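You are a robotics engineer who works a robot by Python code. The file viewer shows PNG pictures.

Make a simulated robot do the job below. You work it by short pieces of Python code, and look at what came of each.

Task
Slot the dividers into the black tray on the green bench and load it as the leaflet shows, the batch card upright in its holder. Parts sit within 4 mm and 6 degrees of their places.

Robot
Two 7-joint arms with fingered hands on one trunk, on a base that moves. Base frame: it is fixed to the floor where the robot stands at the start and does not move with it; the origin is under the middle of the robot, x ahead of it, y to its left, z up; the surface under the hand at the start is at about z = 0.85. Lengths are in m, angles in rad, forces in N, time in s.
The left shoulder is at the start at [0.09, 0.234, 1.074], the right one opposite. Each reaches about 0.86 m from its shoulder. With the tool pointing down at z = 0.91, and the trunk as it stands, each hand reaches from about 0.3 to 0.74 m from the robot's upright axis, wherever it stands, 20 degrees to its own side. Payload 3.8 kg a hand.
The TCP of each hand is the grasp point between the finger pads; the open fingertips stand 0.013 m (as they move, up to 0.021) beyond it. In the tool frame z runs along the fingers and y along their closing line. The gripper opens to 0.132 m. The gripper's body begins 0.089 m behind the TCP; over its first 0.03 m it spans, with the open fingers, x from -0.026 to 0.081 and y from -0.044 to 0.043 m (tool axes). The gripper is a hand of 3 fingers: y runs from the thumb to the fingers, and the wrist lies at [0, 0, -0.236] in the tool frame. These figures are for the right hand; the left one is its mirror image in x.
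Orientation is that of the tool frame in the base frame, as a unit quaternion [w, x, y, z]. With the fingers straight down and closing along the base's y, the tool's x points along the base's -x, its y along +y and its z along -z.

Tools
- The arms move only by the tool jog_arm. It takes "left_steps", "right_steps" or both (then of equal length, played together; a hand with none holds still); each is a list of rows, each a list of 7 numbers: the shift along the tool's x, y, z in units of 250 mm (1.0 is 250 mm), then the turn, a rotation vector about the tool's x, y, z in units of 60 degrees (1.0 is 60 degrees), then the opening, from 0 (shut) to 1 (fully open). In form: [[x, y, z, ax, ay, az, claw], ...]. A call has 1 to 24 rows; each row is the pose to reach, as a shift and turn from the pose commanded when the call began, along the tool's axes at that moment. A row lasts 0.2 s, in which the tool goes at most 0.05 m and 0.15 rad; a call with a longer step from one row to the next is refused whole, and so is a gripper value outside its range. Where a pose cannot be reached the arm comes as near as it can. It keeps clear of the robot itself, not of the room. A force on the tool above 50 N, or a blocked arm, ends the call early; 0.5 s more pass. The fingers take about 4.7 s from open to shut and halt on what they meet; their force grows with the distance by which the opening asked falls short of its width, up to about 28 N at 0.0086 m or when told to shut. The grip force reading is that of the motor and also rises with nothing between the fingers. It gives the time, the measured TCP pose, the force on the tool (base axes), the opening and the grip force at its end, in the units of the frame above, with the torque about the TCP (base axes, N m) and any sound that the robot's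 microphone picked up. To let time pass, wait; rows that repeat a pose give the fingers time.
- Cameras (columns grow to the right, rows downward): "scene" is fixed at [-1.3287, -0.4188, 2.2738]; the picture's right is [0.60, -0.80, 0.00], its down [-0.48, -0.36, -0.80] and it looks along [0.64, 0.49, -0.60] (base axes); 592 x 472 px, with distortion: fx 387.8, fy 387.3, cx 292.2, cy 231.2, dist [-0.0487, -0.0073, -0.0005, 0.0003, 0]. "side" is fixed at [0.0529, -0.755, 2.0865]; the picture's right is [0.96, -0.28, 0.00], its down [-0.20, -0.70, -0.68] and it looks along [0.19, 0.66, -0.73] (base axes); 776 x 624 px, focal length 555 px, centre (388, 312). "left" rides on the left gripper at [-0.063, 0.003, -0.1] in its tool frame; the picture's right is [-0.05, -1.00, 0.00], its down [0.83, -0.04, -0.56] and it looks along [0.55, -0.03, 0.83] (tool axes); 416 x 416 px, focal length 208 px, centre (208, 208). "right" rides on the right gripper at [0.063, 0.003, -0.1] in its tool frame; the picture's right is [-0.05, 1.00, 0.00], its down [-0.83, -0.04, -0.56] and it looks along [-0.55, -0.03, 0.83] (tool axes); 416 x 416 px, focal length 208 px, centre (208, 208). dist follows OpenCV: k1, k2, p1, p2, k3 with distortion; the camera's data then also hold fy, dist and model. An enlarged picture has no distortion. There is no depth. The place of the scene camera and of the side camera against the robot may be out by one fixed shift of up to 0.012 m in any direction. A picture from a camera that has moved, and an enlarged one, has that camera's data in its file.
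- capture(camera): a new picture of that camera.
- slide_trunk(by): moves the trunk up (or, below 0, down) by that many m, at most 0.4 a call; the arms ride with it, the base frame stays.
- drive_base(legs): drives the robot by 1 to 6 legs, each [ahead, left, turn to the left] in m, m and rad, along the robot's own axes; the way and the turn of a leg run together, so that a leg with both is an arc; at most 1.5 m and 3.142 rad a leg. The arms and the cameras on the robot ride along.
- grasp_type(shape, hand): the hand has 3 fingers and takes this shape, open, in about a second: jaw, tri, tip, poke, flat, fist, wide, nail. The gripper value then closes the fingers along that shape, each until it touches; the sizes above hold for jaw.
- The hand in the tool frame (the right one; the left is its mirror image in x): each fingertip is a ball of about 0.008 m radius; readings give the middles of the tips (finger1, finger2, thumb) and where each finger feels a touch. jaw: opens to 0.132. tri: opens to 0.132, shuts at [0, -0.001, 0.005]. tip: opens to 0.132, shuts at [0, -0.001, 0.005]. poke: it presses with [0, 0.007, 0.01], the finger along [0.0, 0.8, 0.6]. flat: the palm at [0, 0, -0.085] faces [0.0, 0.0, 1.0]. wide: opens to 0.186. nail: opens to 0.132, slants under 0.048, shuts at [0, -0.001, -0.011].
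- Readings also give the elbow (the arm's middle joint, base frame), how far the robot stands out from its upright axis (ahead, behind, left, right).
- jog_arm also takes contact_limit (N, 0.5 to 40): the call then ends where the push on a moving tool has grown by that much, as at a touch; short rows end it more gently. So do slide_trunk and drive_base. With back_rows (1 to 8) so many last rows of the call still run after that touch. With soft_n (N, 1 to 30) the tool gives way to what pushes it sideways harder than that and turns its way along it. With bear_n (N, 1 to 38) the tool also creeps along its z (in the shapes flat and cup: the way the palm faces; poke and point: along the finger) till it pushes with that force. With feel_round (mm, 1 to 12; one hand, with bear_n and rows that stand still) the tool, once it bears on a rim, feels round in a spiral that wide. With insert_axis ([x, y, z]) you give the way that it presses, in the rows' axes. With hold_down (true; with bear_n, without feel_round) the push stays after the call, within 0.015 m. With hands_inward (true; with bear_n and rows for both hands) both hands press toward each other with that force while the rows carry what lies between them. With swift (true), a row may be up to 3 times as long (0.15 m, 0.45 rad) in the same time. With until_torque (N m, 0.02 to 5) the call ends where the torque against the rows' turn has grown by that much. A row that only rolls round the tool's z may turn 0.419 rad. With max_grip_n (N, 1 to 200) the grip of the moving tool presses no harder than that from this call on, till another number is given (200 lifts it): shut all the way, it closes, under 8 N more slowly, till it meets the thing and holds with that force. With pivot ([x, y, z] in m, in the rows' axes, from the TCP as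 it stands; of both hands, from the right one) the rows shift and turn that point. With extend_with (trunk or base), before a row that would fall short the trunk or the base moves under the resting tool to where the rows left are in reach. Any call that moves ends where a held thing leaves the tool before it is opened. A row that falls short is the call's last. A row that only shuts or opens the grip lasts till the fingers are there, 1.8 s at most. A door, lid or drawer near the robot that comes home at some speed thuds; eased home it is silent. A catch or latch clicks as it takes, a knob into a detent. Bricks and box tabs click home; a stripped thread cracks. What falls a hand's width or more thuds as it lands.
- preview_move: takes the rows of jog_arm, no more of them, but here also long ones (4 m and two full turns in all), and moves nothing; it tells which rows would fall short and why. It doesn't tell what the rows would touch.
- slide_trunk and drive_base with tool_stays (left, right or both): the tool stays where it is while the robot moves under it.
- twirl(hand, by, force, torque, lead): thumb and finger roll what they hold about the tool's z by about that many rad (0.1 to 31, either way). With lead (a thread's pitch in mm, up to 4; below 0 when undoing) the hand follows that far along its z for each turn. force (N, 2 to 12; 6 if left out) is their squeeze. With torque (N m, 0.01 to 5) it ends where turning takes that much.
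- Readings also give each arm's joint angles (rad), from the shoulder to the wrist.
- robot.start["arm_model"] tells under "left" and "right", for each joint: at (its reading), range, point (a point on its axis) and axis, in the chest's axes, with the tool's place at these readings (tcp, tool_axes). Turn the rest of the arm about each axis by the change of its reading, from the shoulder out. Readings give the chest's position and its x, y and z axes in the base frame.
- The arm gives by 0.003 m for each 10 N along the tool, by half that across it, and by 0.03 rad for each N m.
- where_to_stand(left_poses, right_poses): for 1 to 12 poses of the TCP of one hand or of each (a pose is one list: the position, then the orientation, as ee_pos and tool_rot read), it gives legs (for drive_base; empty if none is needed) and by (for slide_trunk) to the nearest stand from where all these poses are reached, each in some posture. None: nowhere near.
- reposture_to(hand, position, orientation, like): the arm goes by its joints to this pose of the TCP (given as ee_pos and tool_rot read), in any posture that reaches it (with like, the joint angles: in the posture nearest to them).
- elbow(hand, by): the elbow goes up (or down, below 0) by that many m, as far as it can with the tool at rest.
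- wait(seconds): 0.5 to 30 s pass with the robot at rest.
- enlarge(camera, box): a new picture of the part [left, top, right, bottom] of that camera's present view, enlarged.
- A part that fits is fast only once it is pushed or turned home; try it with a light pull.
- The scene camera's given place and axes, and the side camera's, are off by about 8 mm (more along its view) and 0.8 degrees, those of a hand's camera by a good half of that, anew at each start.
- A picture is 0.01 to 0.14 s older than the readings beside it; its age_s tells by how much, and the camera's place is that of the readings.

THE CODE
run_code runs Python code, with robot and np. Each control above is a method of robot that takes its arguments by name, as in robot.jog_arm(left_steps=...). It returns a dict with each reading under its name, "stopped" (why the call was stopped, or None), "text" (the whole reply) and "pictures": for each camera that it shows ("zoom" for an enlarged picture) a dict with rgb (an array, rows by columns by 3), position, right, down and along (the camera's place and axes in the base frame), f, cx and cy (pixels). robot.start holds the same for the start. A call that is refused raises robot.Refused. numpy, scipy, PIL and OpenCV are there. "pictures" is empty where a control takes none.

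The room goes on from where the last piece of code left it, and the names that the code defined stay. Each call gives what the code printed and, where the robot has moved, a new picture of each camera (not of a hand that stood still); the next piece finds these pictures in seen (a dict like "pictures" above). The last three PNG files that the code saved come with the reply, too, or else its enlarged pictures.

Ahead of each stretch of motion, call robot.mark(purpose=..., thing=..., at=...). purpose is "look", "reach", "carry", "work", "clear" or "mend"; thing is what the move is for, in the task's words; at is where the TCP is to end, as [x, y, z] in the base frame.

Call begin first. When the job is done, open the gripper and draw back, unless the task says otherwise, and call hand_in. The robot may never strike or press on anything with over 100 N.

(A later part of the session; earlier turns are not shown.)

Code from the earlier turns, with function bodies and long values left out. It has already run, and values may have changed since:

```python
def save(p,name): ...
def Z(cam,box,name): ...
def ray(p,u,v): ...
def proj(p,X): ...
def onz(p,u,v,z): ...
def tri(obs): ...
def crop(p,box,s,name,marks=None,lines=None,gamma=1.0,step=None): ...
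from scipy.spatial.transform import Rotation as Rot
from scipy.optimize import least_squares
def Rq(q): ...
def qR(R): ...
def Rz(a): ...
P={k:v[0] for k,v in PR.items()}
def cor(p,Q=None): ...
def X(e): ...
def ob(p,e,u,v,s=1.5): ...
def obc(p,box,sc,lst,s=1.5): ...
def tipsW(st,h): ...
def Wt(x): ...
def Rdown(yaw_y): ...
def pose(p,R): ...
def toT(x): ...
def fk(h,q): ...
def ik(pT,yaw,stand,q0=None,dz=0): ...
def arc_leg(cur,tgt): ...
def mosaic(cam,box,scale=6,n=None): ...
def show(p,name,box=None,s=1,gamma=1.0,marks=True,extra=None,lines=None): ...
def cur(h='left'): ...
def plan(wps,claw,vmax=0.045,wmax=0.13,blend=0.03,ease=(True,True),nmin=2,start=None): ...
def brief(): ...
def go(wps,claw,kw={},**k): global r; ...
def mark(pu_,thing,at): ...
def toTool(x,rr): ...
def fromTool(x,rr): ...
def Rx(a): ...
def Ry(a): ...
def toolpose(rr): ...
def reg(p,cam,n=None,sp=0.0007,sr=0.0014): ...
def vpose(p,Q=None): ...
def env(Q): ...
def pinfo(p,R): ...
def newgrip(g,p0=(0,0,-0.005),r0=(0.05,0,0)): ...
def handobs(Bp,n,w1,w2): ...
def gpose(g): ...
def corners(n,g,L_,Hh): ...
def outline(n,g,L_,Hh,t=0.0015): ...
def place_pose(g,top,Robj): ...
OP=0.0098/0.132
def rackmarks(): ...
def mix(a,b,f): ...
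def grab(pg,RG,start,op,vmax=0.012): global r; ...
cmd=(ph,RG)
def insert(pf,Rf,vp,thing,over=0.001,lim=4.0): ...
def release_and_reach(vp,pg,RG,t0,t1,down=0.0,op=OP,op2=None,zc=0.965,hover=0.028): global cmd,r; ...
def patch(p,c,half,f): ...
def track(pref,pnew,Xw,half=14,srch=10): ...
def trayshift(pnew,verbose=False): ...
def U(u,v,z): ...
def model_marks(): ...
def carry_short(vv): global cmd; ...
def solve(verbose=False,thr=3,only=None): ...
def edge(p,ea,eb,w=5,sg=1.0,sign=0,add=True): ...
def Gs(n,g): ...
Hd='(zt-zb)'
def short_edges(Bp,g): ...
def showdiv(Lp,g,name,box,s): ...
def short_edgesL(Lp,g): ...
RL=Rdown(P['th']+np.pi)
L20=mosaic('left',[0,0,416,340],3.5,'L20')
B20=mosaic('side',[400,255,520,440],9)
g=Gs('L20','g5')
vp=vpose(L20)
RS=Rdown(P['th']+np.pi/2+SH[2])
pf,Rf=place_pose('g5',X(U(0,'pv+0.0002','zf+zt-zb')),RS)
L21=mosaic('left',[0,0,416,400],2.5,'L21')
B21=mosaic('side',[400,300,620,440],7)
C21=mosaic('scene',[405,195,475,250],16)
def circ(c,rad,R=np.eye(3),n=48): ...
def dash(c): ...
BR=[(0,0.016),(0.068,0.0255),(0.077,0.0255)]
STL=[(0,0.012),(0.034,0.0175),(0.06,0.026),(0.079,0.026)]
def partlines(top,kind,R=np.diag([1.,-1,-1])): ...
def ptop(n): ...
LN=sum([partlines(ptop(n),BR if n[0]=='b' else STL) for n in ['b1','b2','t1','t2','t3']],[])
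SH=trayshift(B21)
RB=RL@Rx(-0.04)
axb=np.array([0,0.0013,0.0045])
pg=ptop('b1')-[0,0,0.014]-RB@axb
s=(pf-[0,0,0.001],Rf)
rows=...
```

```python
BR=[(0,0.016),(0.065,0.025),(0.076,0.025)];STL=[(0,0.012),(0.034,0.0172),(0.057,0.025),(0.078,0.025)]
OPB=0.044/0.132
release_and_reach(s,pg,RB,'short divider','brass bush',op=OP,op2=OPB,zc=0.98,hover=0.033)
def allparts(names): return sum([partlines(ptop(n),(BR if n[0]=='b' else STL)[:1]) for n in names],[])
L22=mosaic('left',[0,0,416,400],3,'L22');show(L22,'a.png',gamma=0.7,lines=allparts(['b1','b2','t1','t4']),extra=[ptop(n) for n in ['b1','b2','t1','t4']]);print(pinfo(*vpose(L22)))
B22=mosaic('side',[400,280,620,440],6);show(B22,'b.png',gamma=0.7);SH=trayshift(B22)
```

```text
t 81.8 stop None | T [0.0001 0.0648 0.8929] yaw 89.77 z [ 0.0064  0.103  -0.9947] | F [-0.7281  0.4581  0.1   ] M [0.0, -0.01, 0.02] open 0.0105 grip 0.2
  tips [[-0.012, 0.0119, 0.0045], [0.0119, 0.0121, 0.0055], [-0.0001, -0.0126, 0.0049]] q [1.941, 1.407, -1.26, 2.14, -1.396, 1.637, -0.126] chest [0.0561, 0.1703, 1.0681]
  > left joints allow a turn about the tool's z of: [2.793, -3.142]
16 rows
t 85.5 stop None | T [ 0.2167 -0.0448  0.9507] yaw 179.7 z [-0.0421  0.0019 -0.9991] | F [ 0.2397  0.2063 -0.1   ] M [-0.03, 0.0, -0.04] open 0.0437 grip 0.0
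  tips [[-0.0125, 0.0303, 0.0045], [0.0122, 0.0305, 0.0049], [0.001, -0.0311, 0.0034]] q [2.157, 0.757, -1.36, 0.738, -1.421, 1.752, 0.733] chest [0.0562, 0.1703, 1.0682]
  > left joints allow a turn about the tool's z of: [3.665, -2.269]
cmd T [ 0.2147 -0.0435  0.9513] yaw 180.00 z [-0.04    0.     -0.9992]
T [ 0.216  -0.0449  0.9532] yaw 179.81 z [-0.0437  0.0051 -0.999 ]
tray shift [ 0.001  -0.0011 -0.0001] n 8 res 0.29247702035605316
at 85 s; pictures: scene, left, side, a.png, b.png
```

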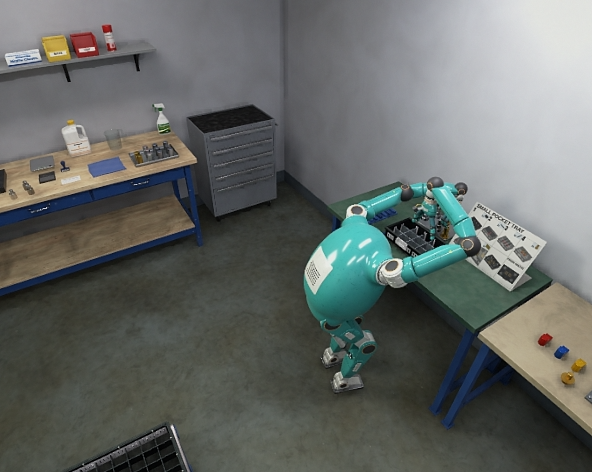

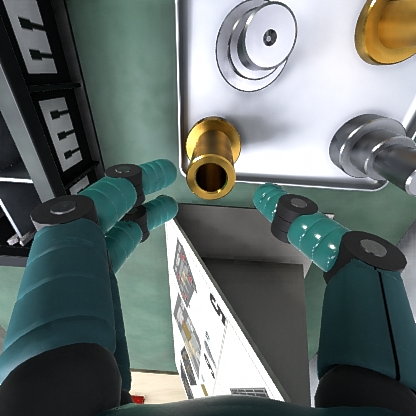

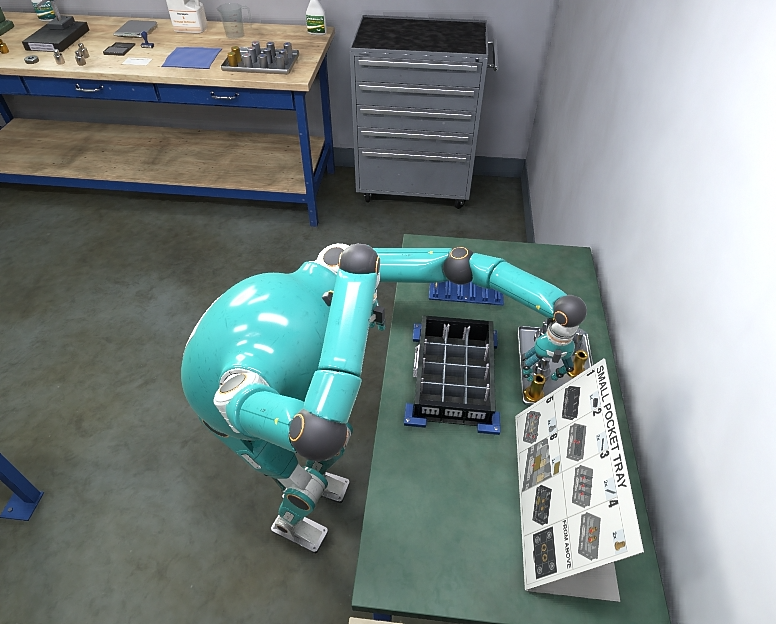

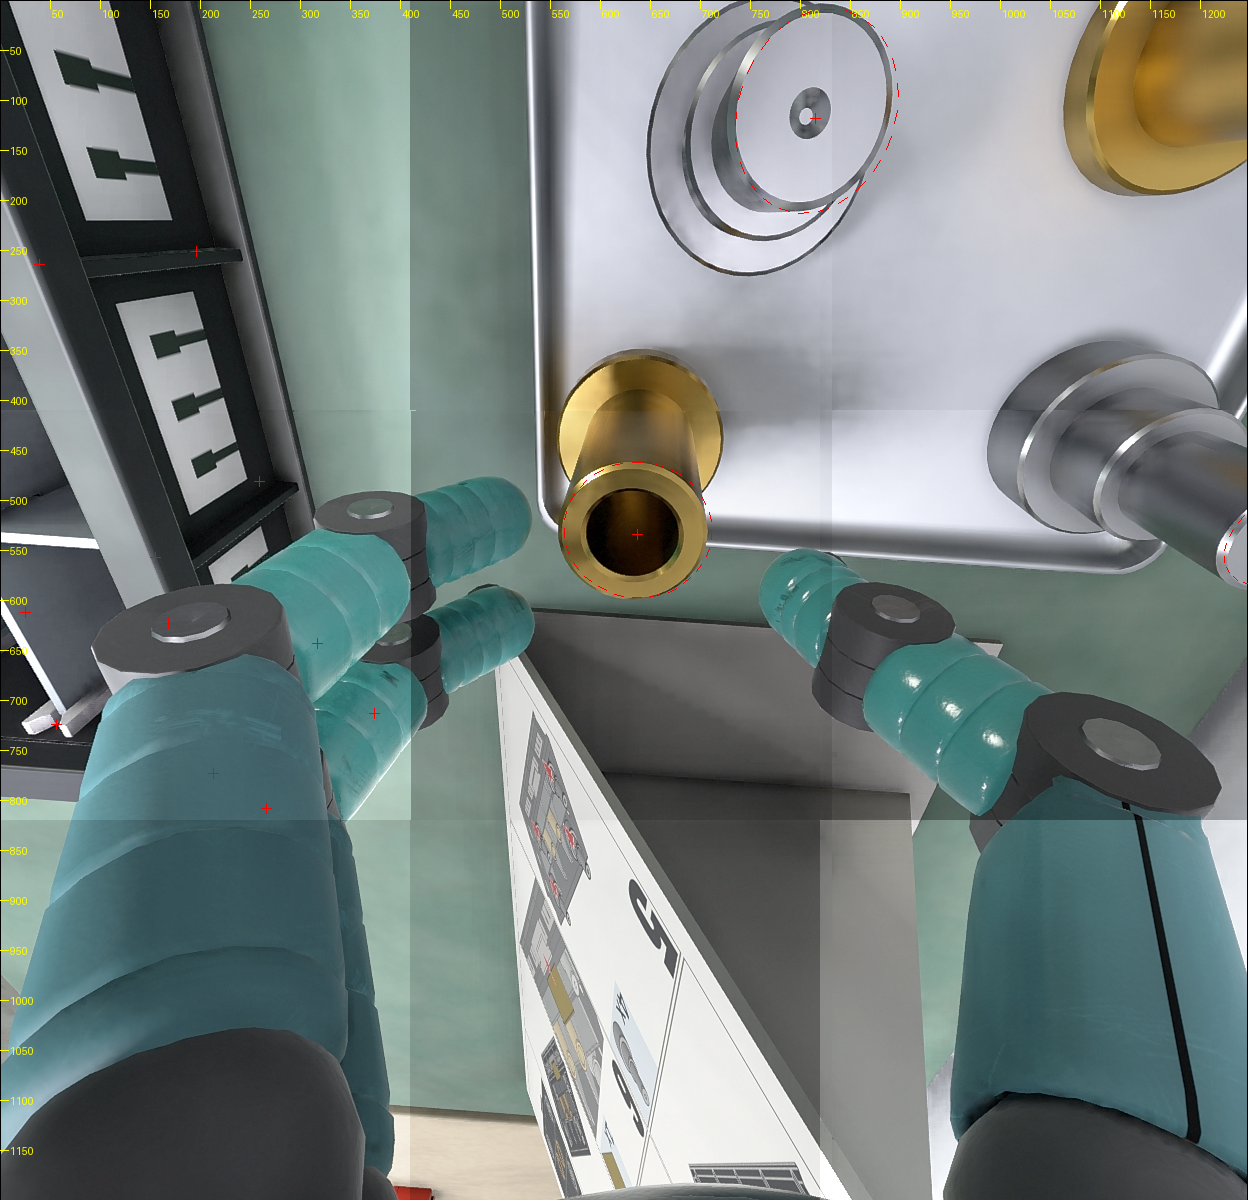

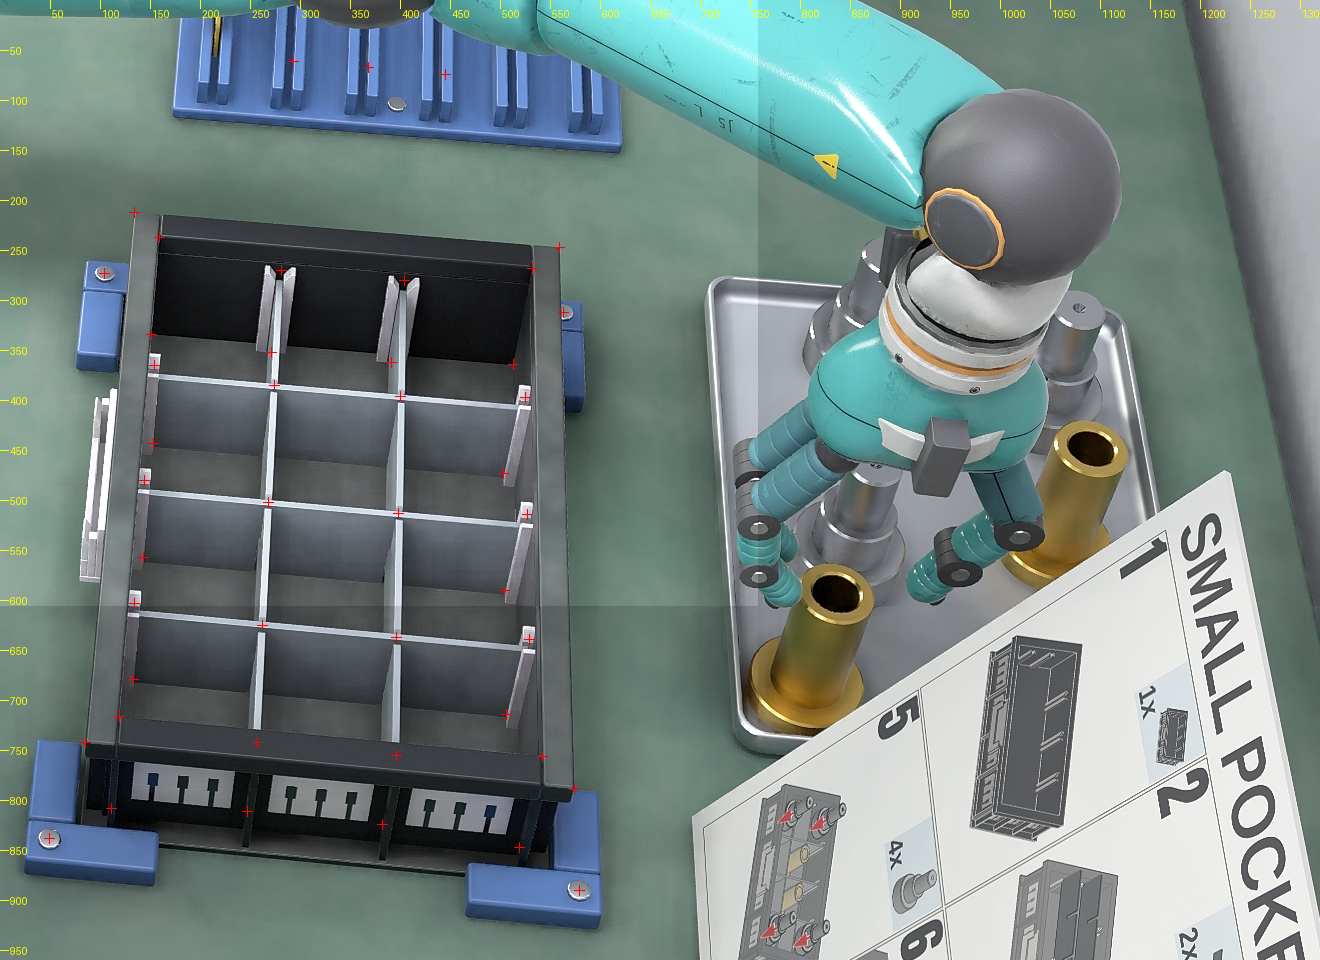

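```python
def Wp(n): return f'W({n}_x,{n}_y,{"zbr" if n[0]=="b" else "zst"})'
obc(L22,(0,0),1,[(Wp('b1'),633,536),(Wp('t1'),810,113),(U('pu','-ai+rd/2','zrib'),50,728)],2)
handobs(B22,'L22',(975,390),(899,358))
solve(only=['L22'])
vp=vpose(L22);print('vision',pinfo(*vp));print('aim',pinfo(pg,RB))
mark('reach','brass bush',pg)
grab(pg,RB,mix(cmd,vp,0.7),OPB,vmax=0.015)
L23=mosaic('left',[60,60,360,320],4,'L23');show(L23,'a.png',gamma=0.7,marks=False,lines=partlines(ptop('b1'),BR))
B23=mosaic('side',[500,320,600,420],9);show(B23,'b.png',gamma=0.7,marks=False,lines=partlines(ptop('b1'),BR))
```

```text
rms 0.52
vision T [ 0.217  -0.0453  0.9517] yaw 179.79 z [-0.0436  0.0062 -0.999 ]
aim T [ 0.2147 -0.0435  0.9183] yaw 180.00 z [-0.04    0.     -0.9992]
t 88.4 stop None | T [ 0.2127 -0.0443  0.9167] yaw 180.11 z [-0.0377  0.0012 -0.9993] | F [-0.0167 -0.223  -0.3   ] M [0.01, -0.01, -0.01] open 0.0254 grip 21.4
  tips [[-0.012, 0.0184, 0.0054], [0.0123, 0.0178, 0.0051], [0.0002, -0.0222, 0.0029]] q [2.094, 0.801, -1.358, 0.859, -1.426, 1.684, 0.796] chest [0.0561, 0.1702, 1.0682]
  > left joints allow a turn about the tool's z of: [3.665, -2.269]
at 88 s; pictures: scene, left, side, a.png, b.png
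```

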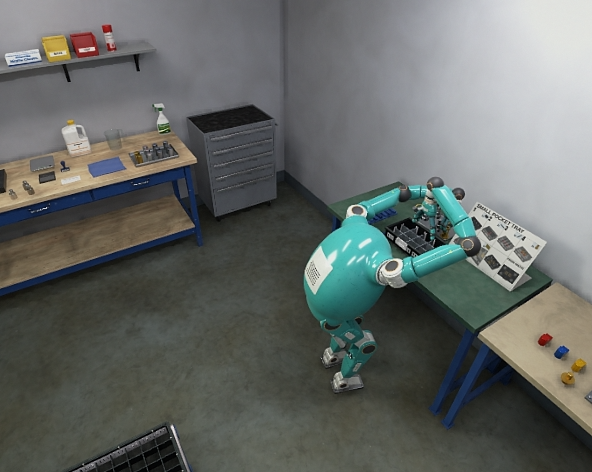

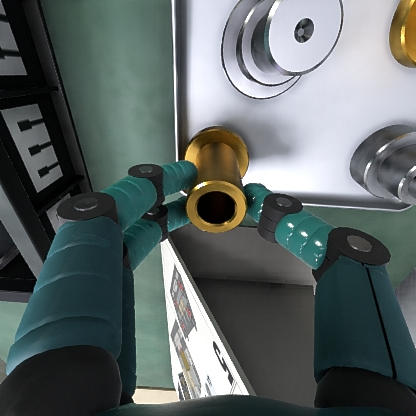

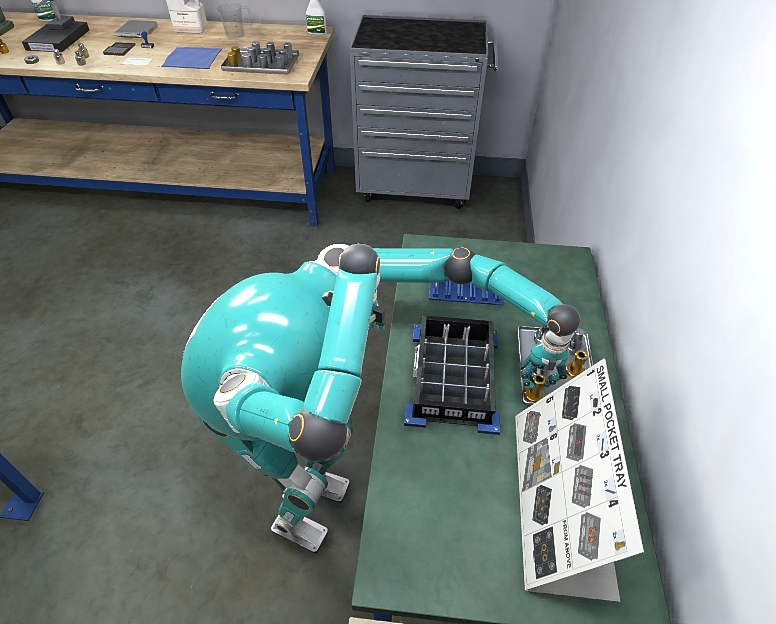

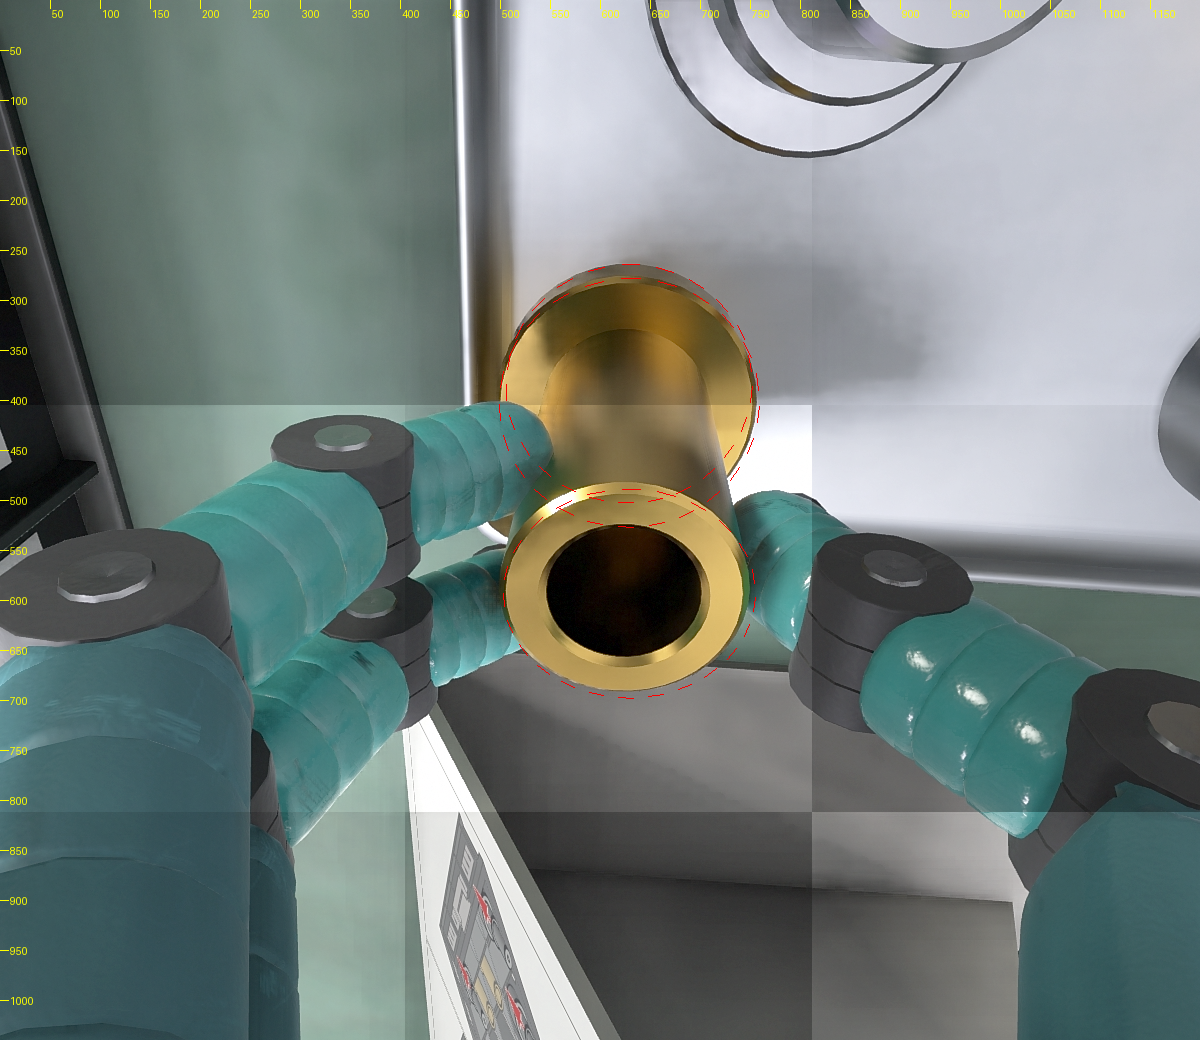

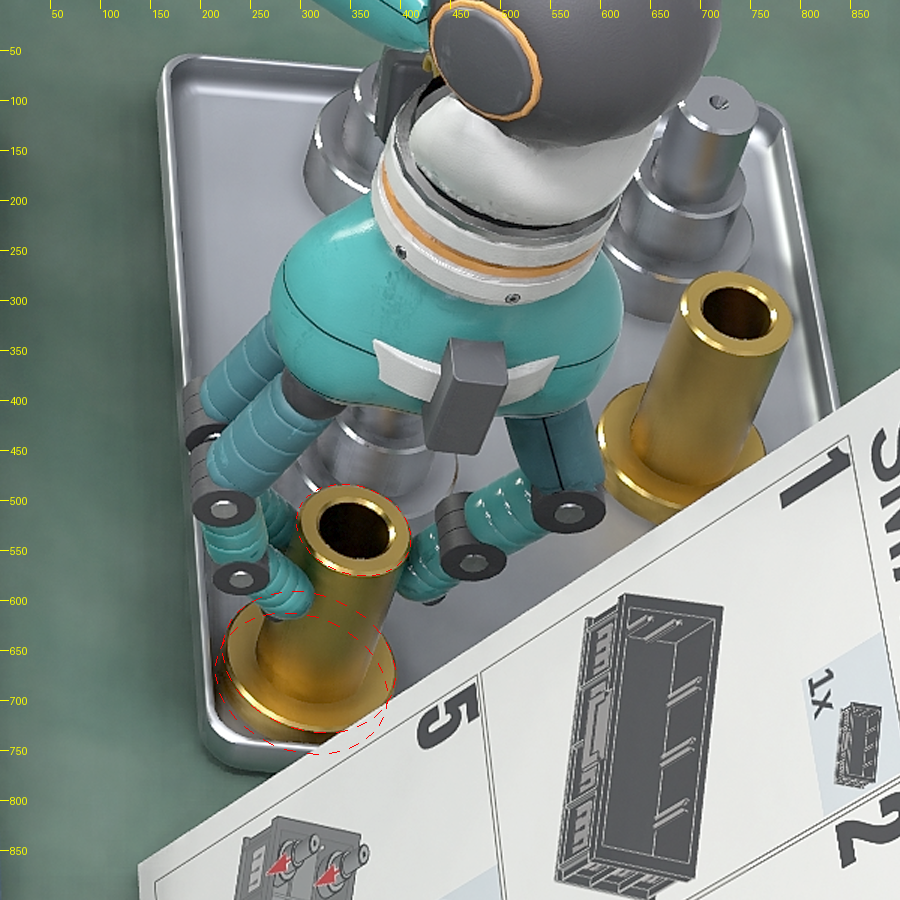

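```python
def carry_part(pg,Rg,u,v,Rp,ax,thing,zh=0.976,zc=1.012,wmax=0.12,go_=True):
    global cmd
    ph=X(U(u,v,zh))-(Rp@ax)*[1,1,0]
    wps=[([pg[0],pg[1],zc],Rg),([ph[0],ph[1],zc-0.004],Rp),(ph,Rp)]
    rows=plan(wps,0.0,vmax=0.027,wmax=wmax,blend=0.03,start=(pg,Rg));t=robot.preview_move(left_steps=rows)['text'];print(t)
    assert t.startswith('every row')
    if not go_: return
    mark('carry',thing,[ph[0],ph[1],0.918])
    go(wps,0.0,vmax=0.027,wmax=wmax,blend=0.03,start=(pg,Rg));cmd=(ph,Rp);print('cmd',pinfo(*cmd))
carry_part(pg,RB,0,'pv/2',RB,axb,'brass bush')
L24=mosaic('left',[40,0,380,320],4,'L24');show(L24,'a.png',gamma=0.7)
B24=mosaic('side',[400,280,520,440],8);show(B24,'b.png',gamma=0.7)
C24=mosaic('scene',[385,205,457,265],14);show(C24,'c.png',gamma=0.7)
```

```text
every row is in reach
left fingertips at the last pose, as now bent (base frame): [[0.482, 0.108, 0.969], [0.474, 0.086, 0.969], [0.515, 0.082, 0.97]]
15 rows
t 91.8 stop None | T [0.0013 0.0324 0.9729] yaw 180.11 z [-0.0333  0.0006 -0.9994] | F [ 0.0591 -0.408  -5.1   ] M [0.04, 0.01, 0.03] open 0.0243 grip 28.0
  tips [[-0.012, 0.0184, 0.0054], [0.0123, 0.0178, 0.0051], [-0.0007, -0.0215, 0.0028]] q [2.152, 1.384, -1.271, 2.011, -1.187, 1.672, 1.412] chest [0.0564, 0.1703, 1.0681]
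  > left joints allow a turn about the tool's z of: [4.538, -1.571]
cmd T [0.0025 0.0328 0.976 ] yaw 180.00 z [-0.04    0.     -0.9992]
at 92 s; pictures: scene, left, side, a.png, b.png, c.png
```

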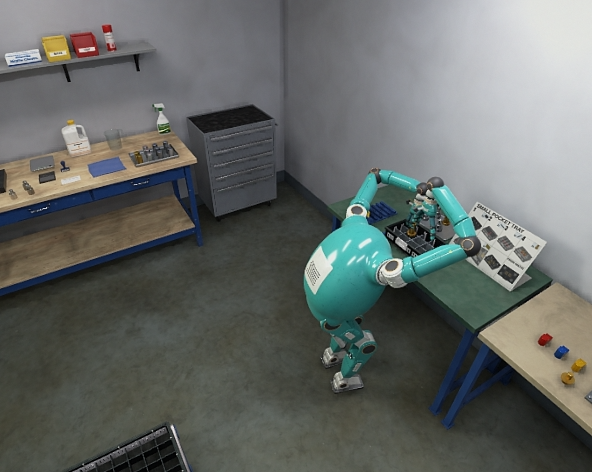

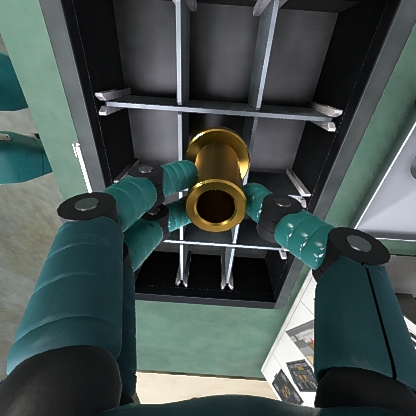

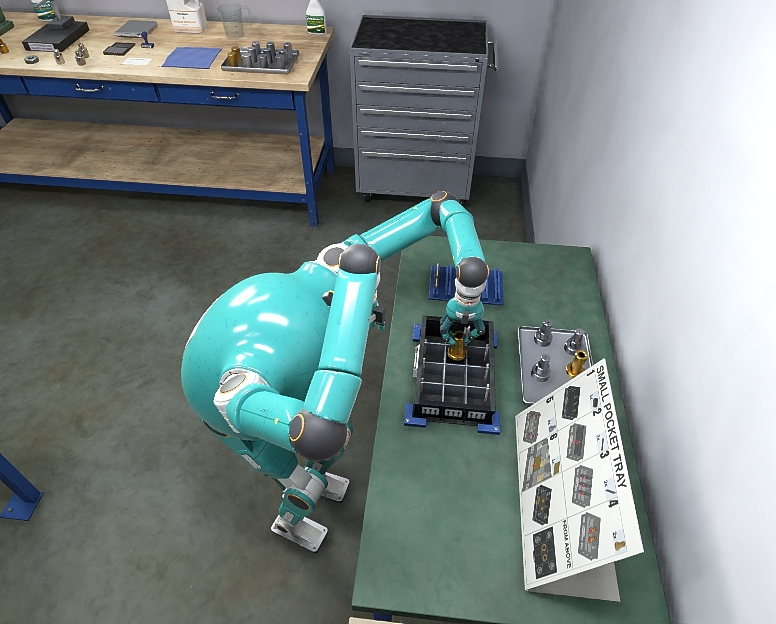

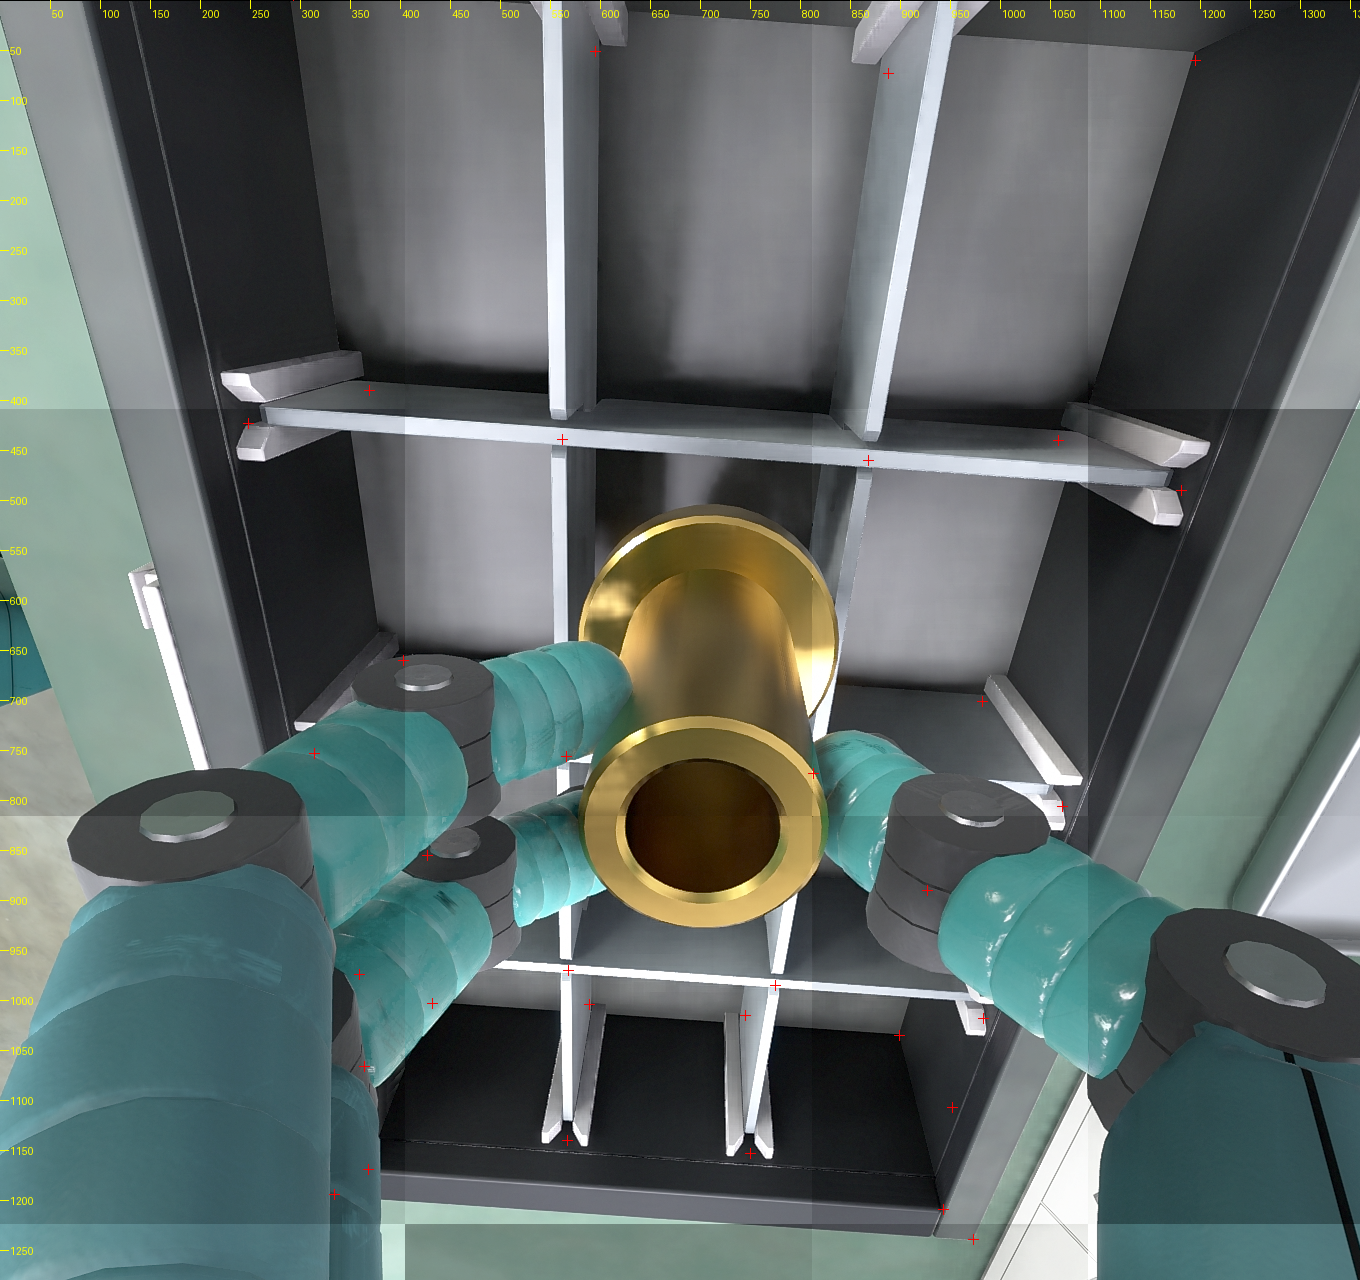

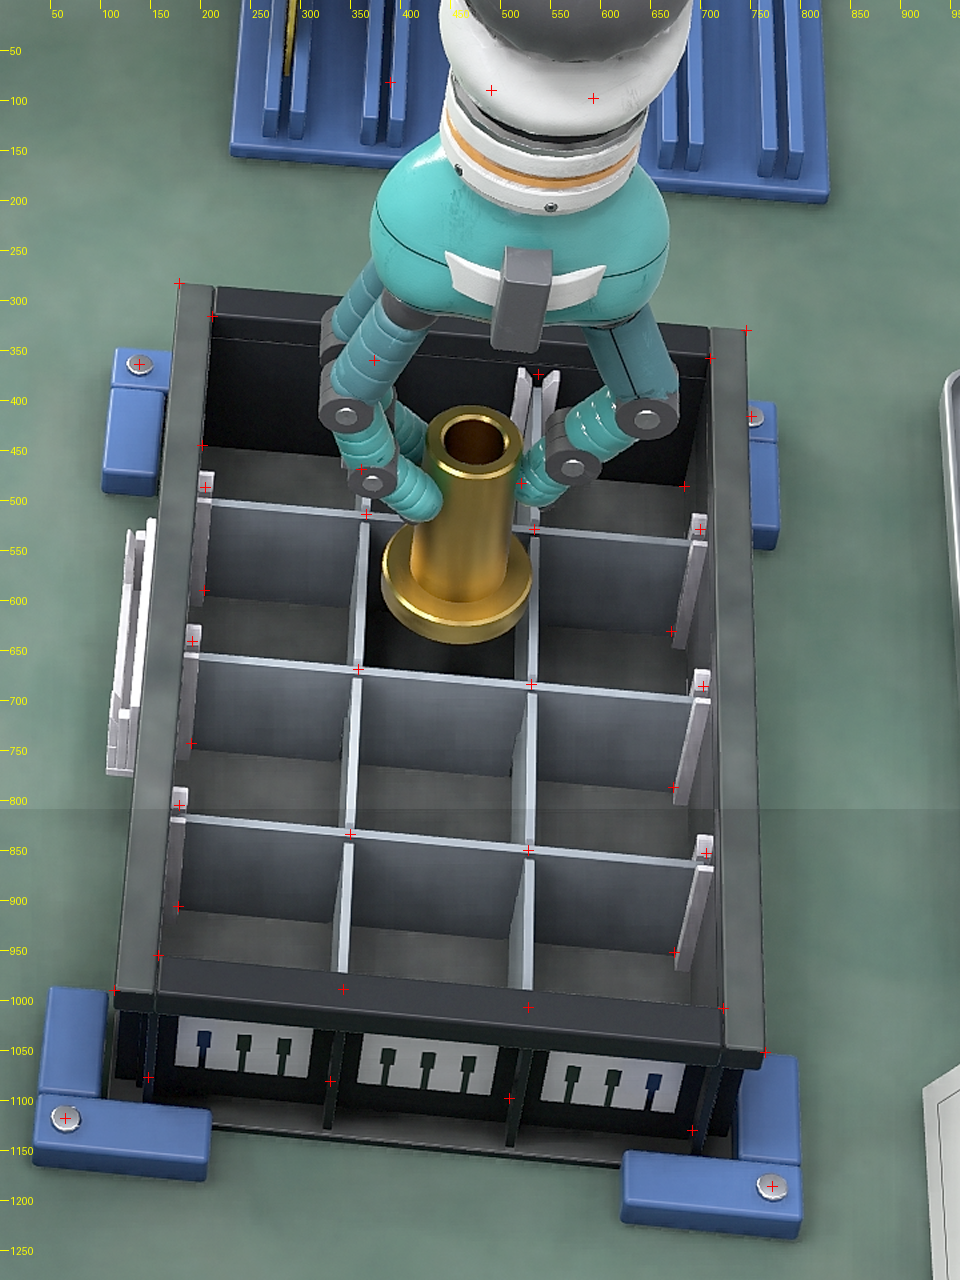

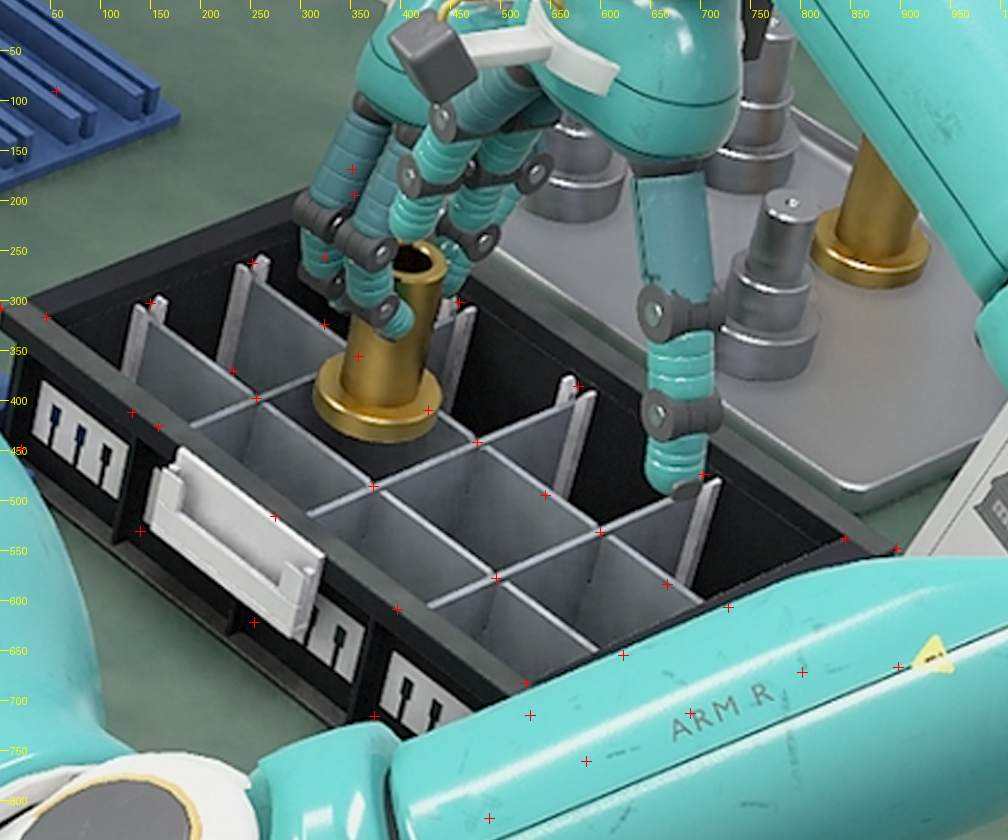

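```python
zd='zf+zt-zb'
obc(L24,(0,0),1,[(U('bi','ai','zf'),1193,52),(U('bi','-ai','zf'),899,1034),(U('-bi+rd/2','pv','zrib'),245,417),(U('bi-rd/2','pv','zrib'),1180,484),(U('-pu','-ai+rd/2','zrib'),565,1139),(U('pu','-ai+rd/2','zrib'),750,1152),(U('-pu','pv',zd),559,436),(U('pu','pv',zd),868,457),(U('-pu','-pv',zd),566,968),(U('pu','-pv',zd),775,983)])
handobs(B24,'L24',(551,207.5),(459,170))
solve(only=['L24'])
vp=vpose(L24);print(pinfo(*vp))
def fitpart(vp,obs,x0=(0,0.0015,-0.011,0.04,0),sig=(0.001,0.001,0.003,0.05,0.05)):
    def pr(x): return vp[0]+vp[1]@x[:3],vp[1]@Rot.from_rotvec([x[3],x[4],0]).as_matrix()
    cs={id(o[0]):cor(o[0]) for o in obs}
    def f(x):
        t,R=pr(x);res=[]
        for p,dz,rad,bb in obs:
            q=proj(cs[id(p)],circ(t+R[:,2]*dz,rad,R,120));m=[q[:,0].min(),q[:,1].min(),q[:,0].max(),q[:,1].max()]
            res+=[(a-b)/1.2 for a,b in zip(m,bb) if b is not None]
        return np.concatenate([res,(x-x0)/sig])
    o=least_squares(f,np.array(x0,float),x_scale=0.001,loss='soft_l1');print('res',np.round(o.fun,1));print('in hand',o.x)
    t,R=pr(o.x);print('top',toT(t),'base',toT(t+R[:,2]*0.077))
    return o.x
N=None
xg=fitpart(vp,[(L24,0.001,0.016,(579,716,827,N)),(L24,0.065,0.025,(578,514,839,N)),(L24,0.075,0.025,(N,504,N,N)),(B24,0.001,0.016,(426,405,523,479)),(B24,0.066,0.025,(N,N,532,N)),(B24,0.075,0.025,(381,N,N,644)),(C24,0.066,0.025,(N,N,442,N)),(C24,0.075,0.025,(313,N,N,442))])
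def part_target(vp,xg,u,v,Hh):
    ax=vp[1]@Rot.from_rotvec([xg[3],xg[4],0]).as_matrix()[:,2]
    R=Rot.from_rotvec(np.cross(ax,[0,0,-1.])).as_matrix()@vp[1]
    top=X(U(u,v,f'zf+{Hh}'));p=top-R@xg[:3];print('pocket',toT(top),'final',pinfo(p,R));return p,R
pf,Rf=part_target(vp,xg,0,'pv/2',0.076)
```

```text
rms 0.65
T [0.0024 0.0321 0.9736] yaw 180.09 z [-0.0335  0.0003 -0.9994]
res [-1.   0.1  1.   0.5  1.3 -0.  -0.3 -0.8  0.   0.5 -0.1  0.2  0.1  0.1 -1.5 -1.6  0.9 -1.1 -0.8  0.3  0.1  0.2]
in hand [-0.0011  0.0007 -0.0102  0.0452  0.0085]
top [0.0021 0.0332 0.9838] base [0.003  0.0325 0.9068]
pocket [0.001  0.0328 0.9283] final T [0.0012 0.0318 0.9181] yaw 180.11 z [-0.0452  0.0084 -0.9989]
at 92 s; pictures: none, as the robot has not moved
```

```python
def setdown(pf,Rf,vp,thing,lim=5.5,over=0.0025):
    mark('carry',thing,pf)
    pa=np.array([pf[0],pf[1],vp[0][2]-0.0012])
    go([(pa,Rf),(pf-[0,0,over],Rf)],0.0,kw=dict(contact_limit=lim),vmax=0.005,wmax=0.02,blend=0.001,start=vp,ease=(True,True))
setdown(pf,Rf,vp,'brass bush')
L25=mosaic('left',[40,0,380,380],3,'L25');show(L25,'a.png',gamma=0.7)
B25=mosaic('side',[400,300,520,440],8);show(B25,'b.png',gamma=0.7,lines=partlines(X(U(0,'pv/2','zf+0.076')),BR[:1]))
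```

```text
14 rows
t 94.9 stop None | T [-0.0005  0.0317  0.917 ] yaw 180.11 z [-0.0443  0.0056 -0.999 ] | F [ 0.1684 -0.1471  0.3   ] M [0.01, -0.03, 0.01] open 0.0247 grip 27.6
  tips [[-0.012, 0.0184, 0.0054], [0.0123, 0.0178, 0.0051], [-0.0007, -0.0215, 0.0028]] q [2.042, 1.374, -1.306, 2.068, -1.281, 1.574, 1.429] chest [0.056, 0.1705, 1.0682]
  > left joints allow a turn about the tool's z of: [4.363, -1.571]
at 95 s; pictures: scene, left, side, a.png, b.png
```

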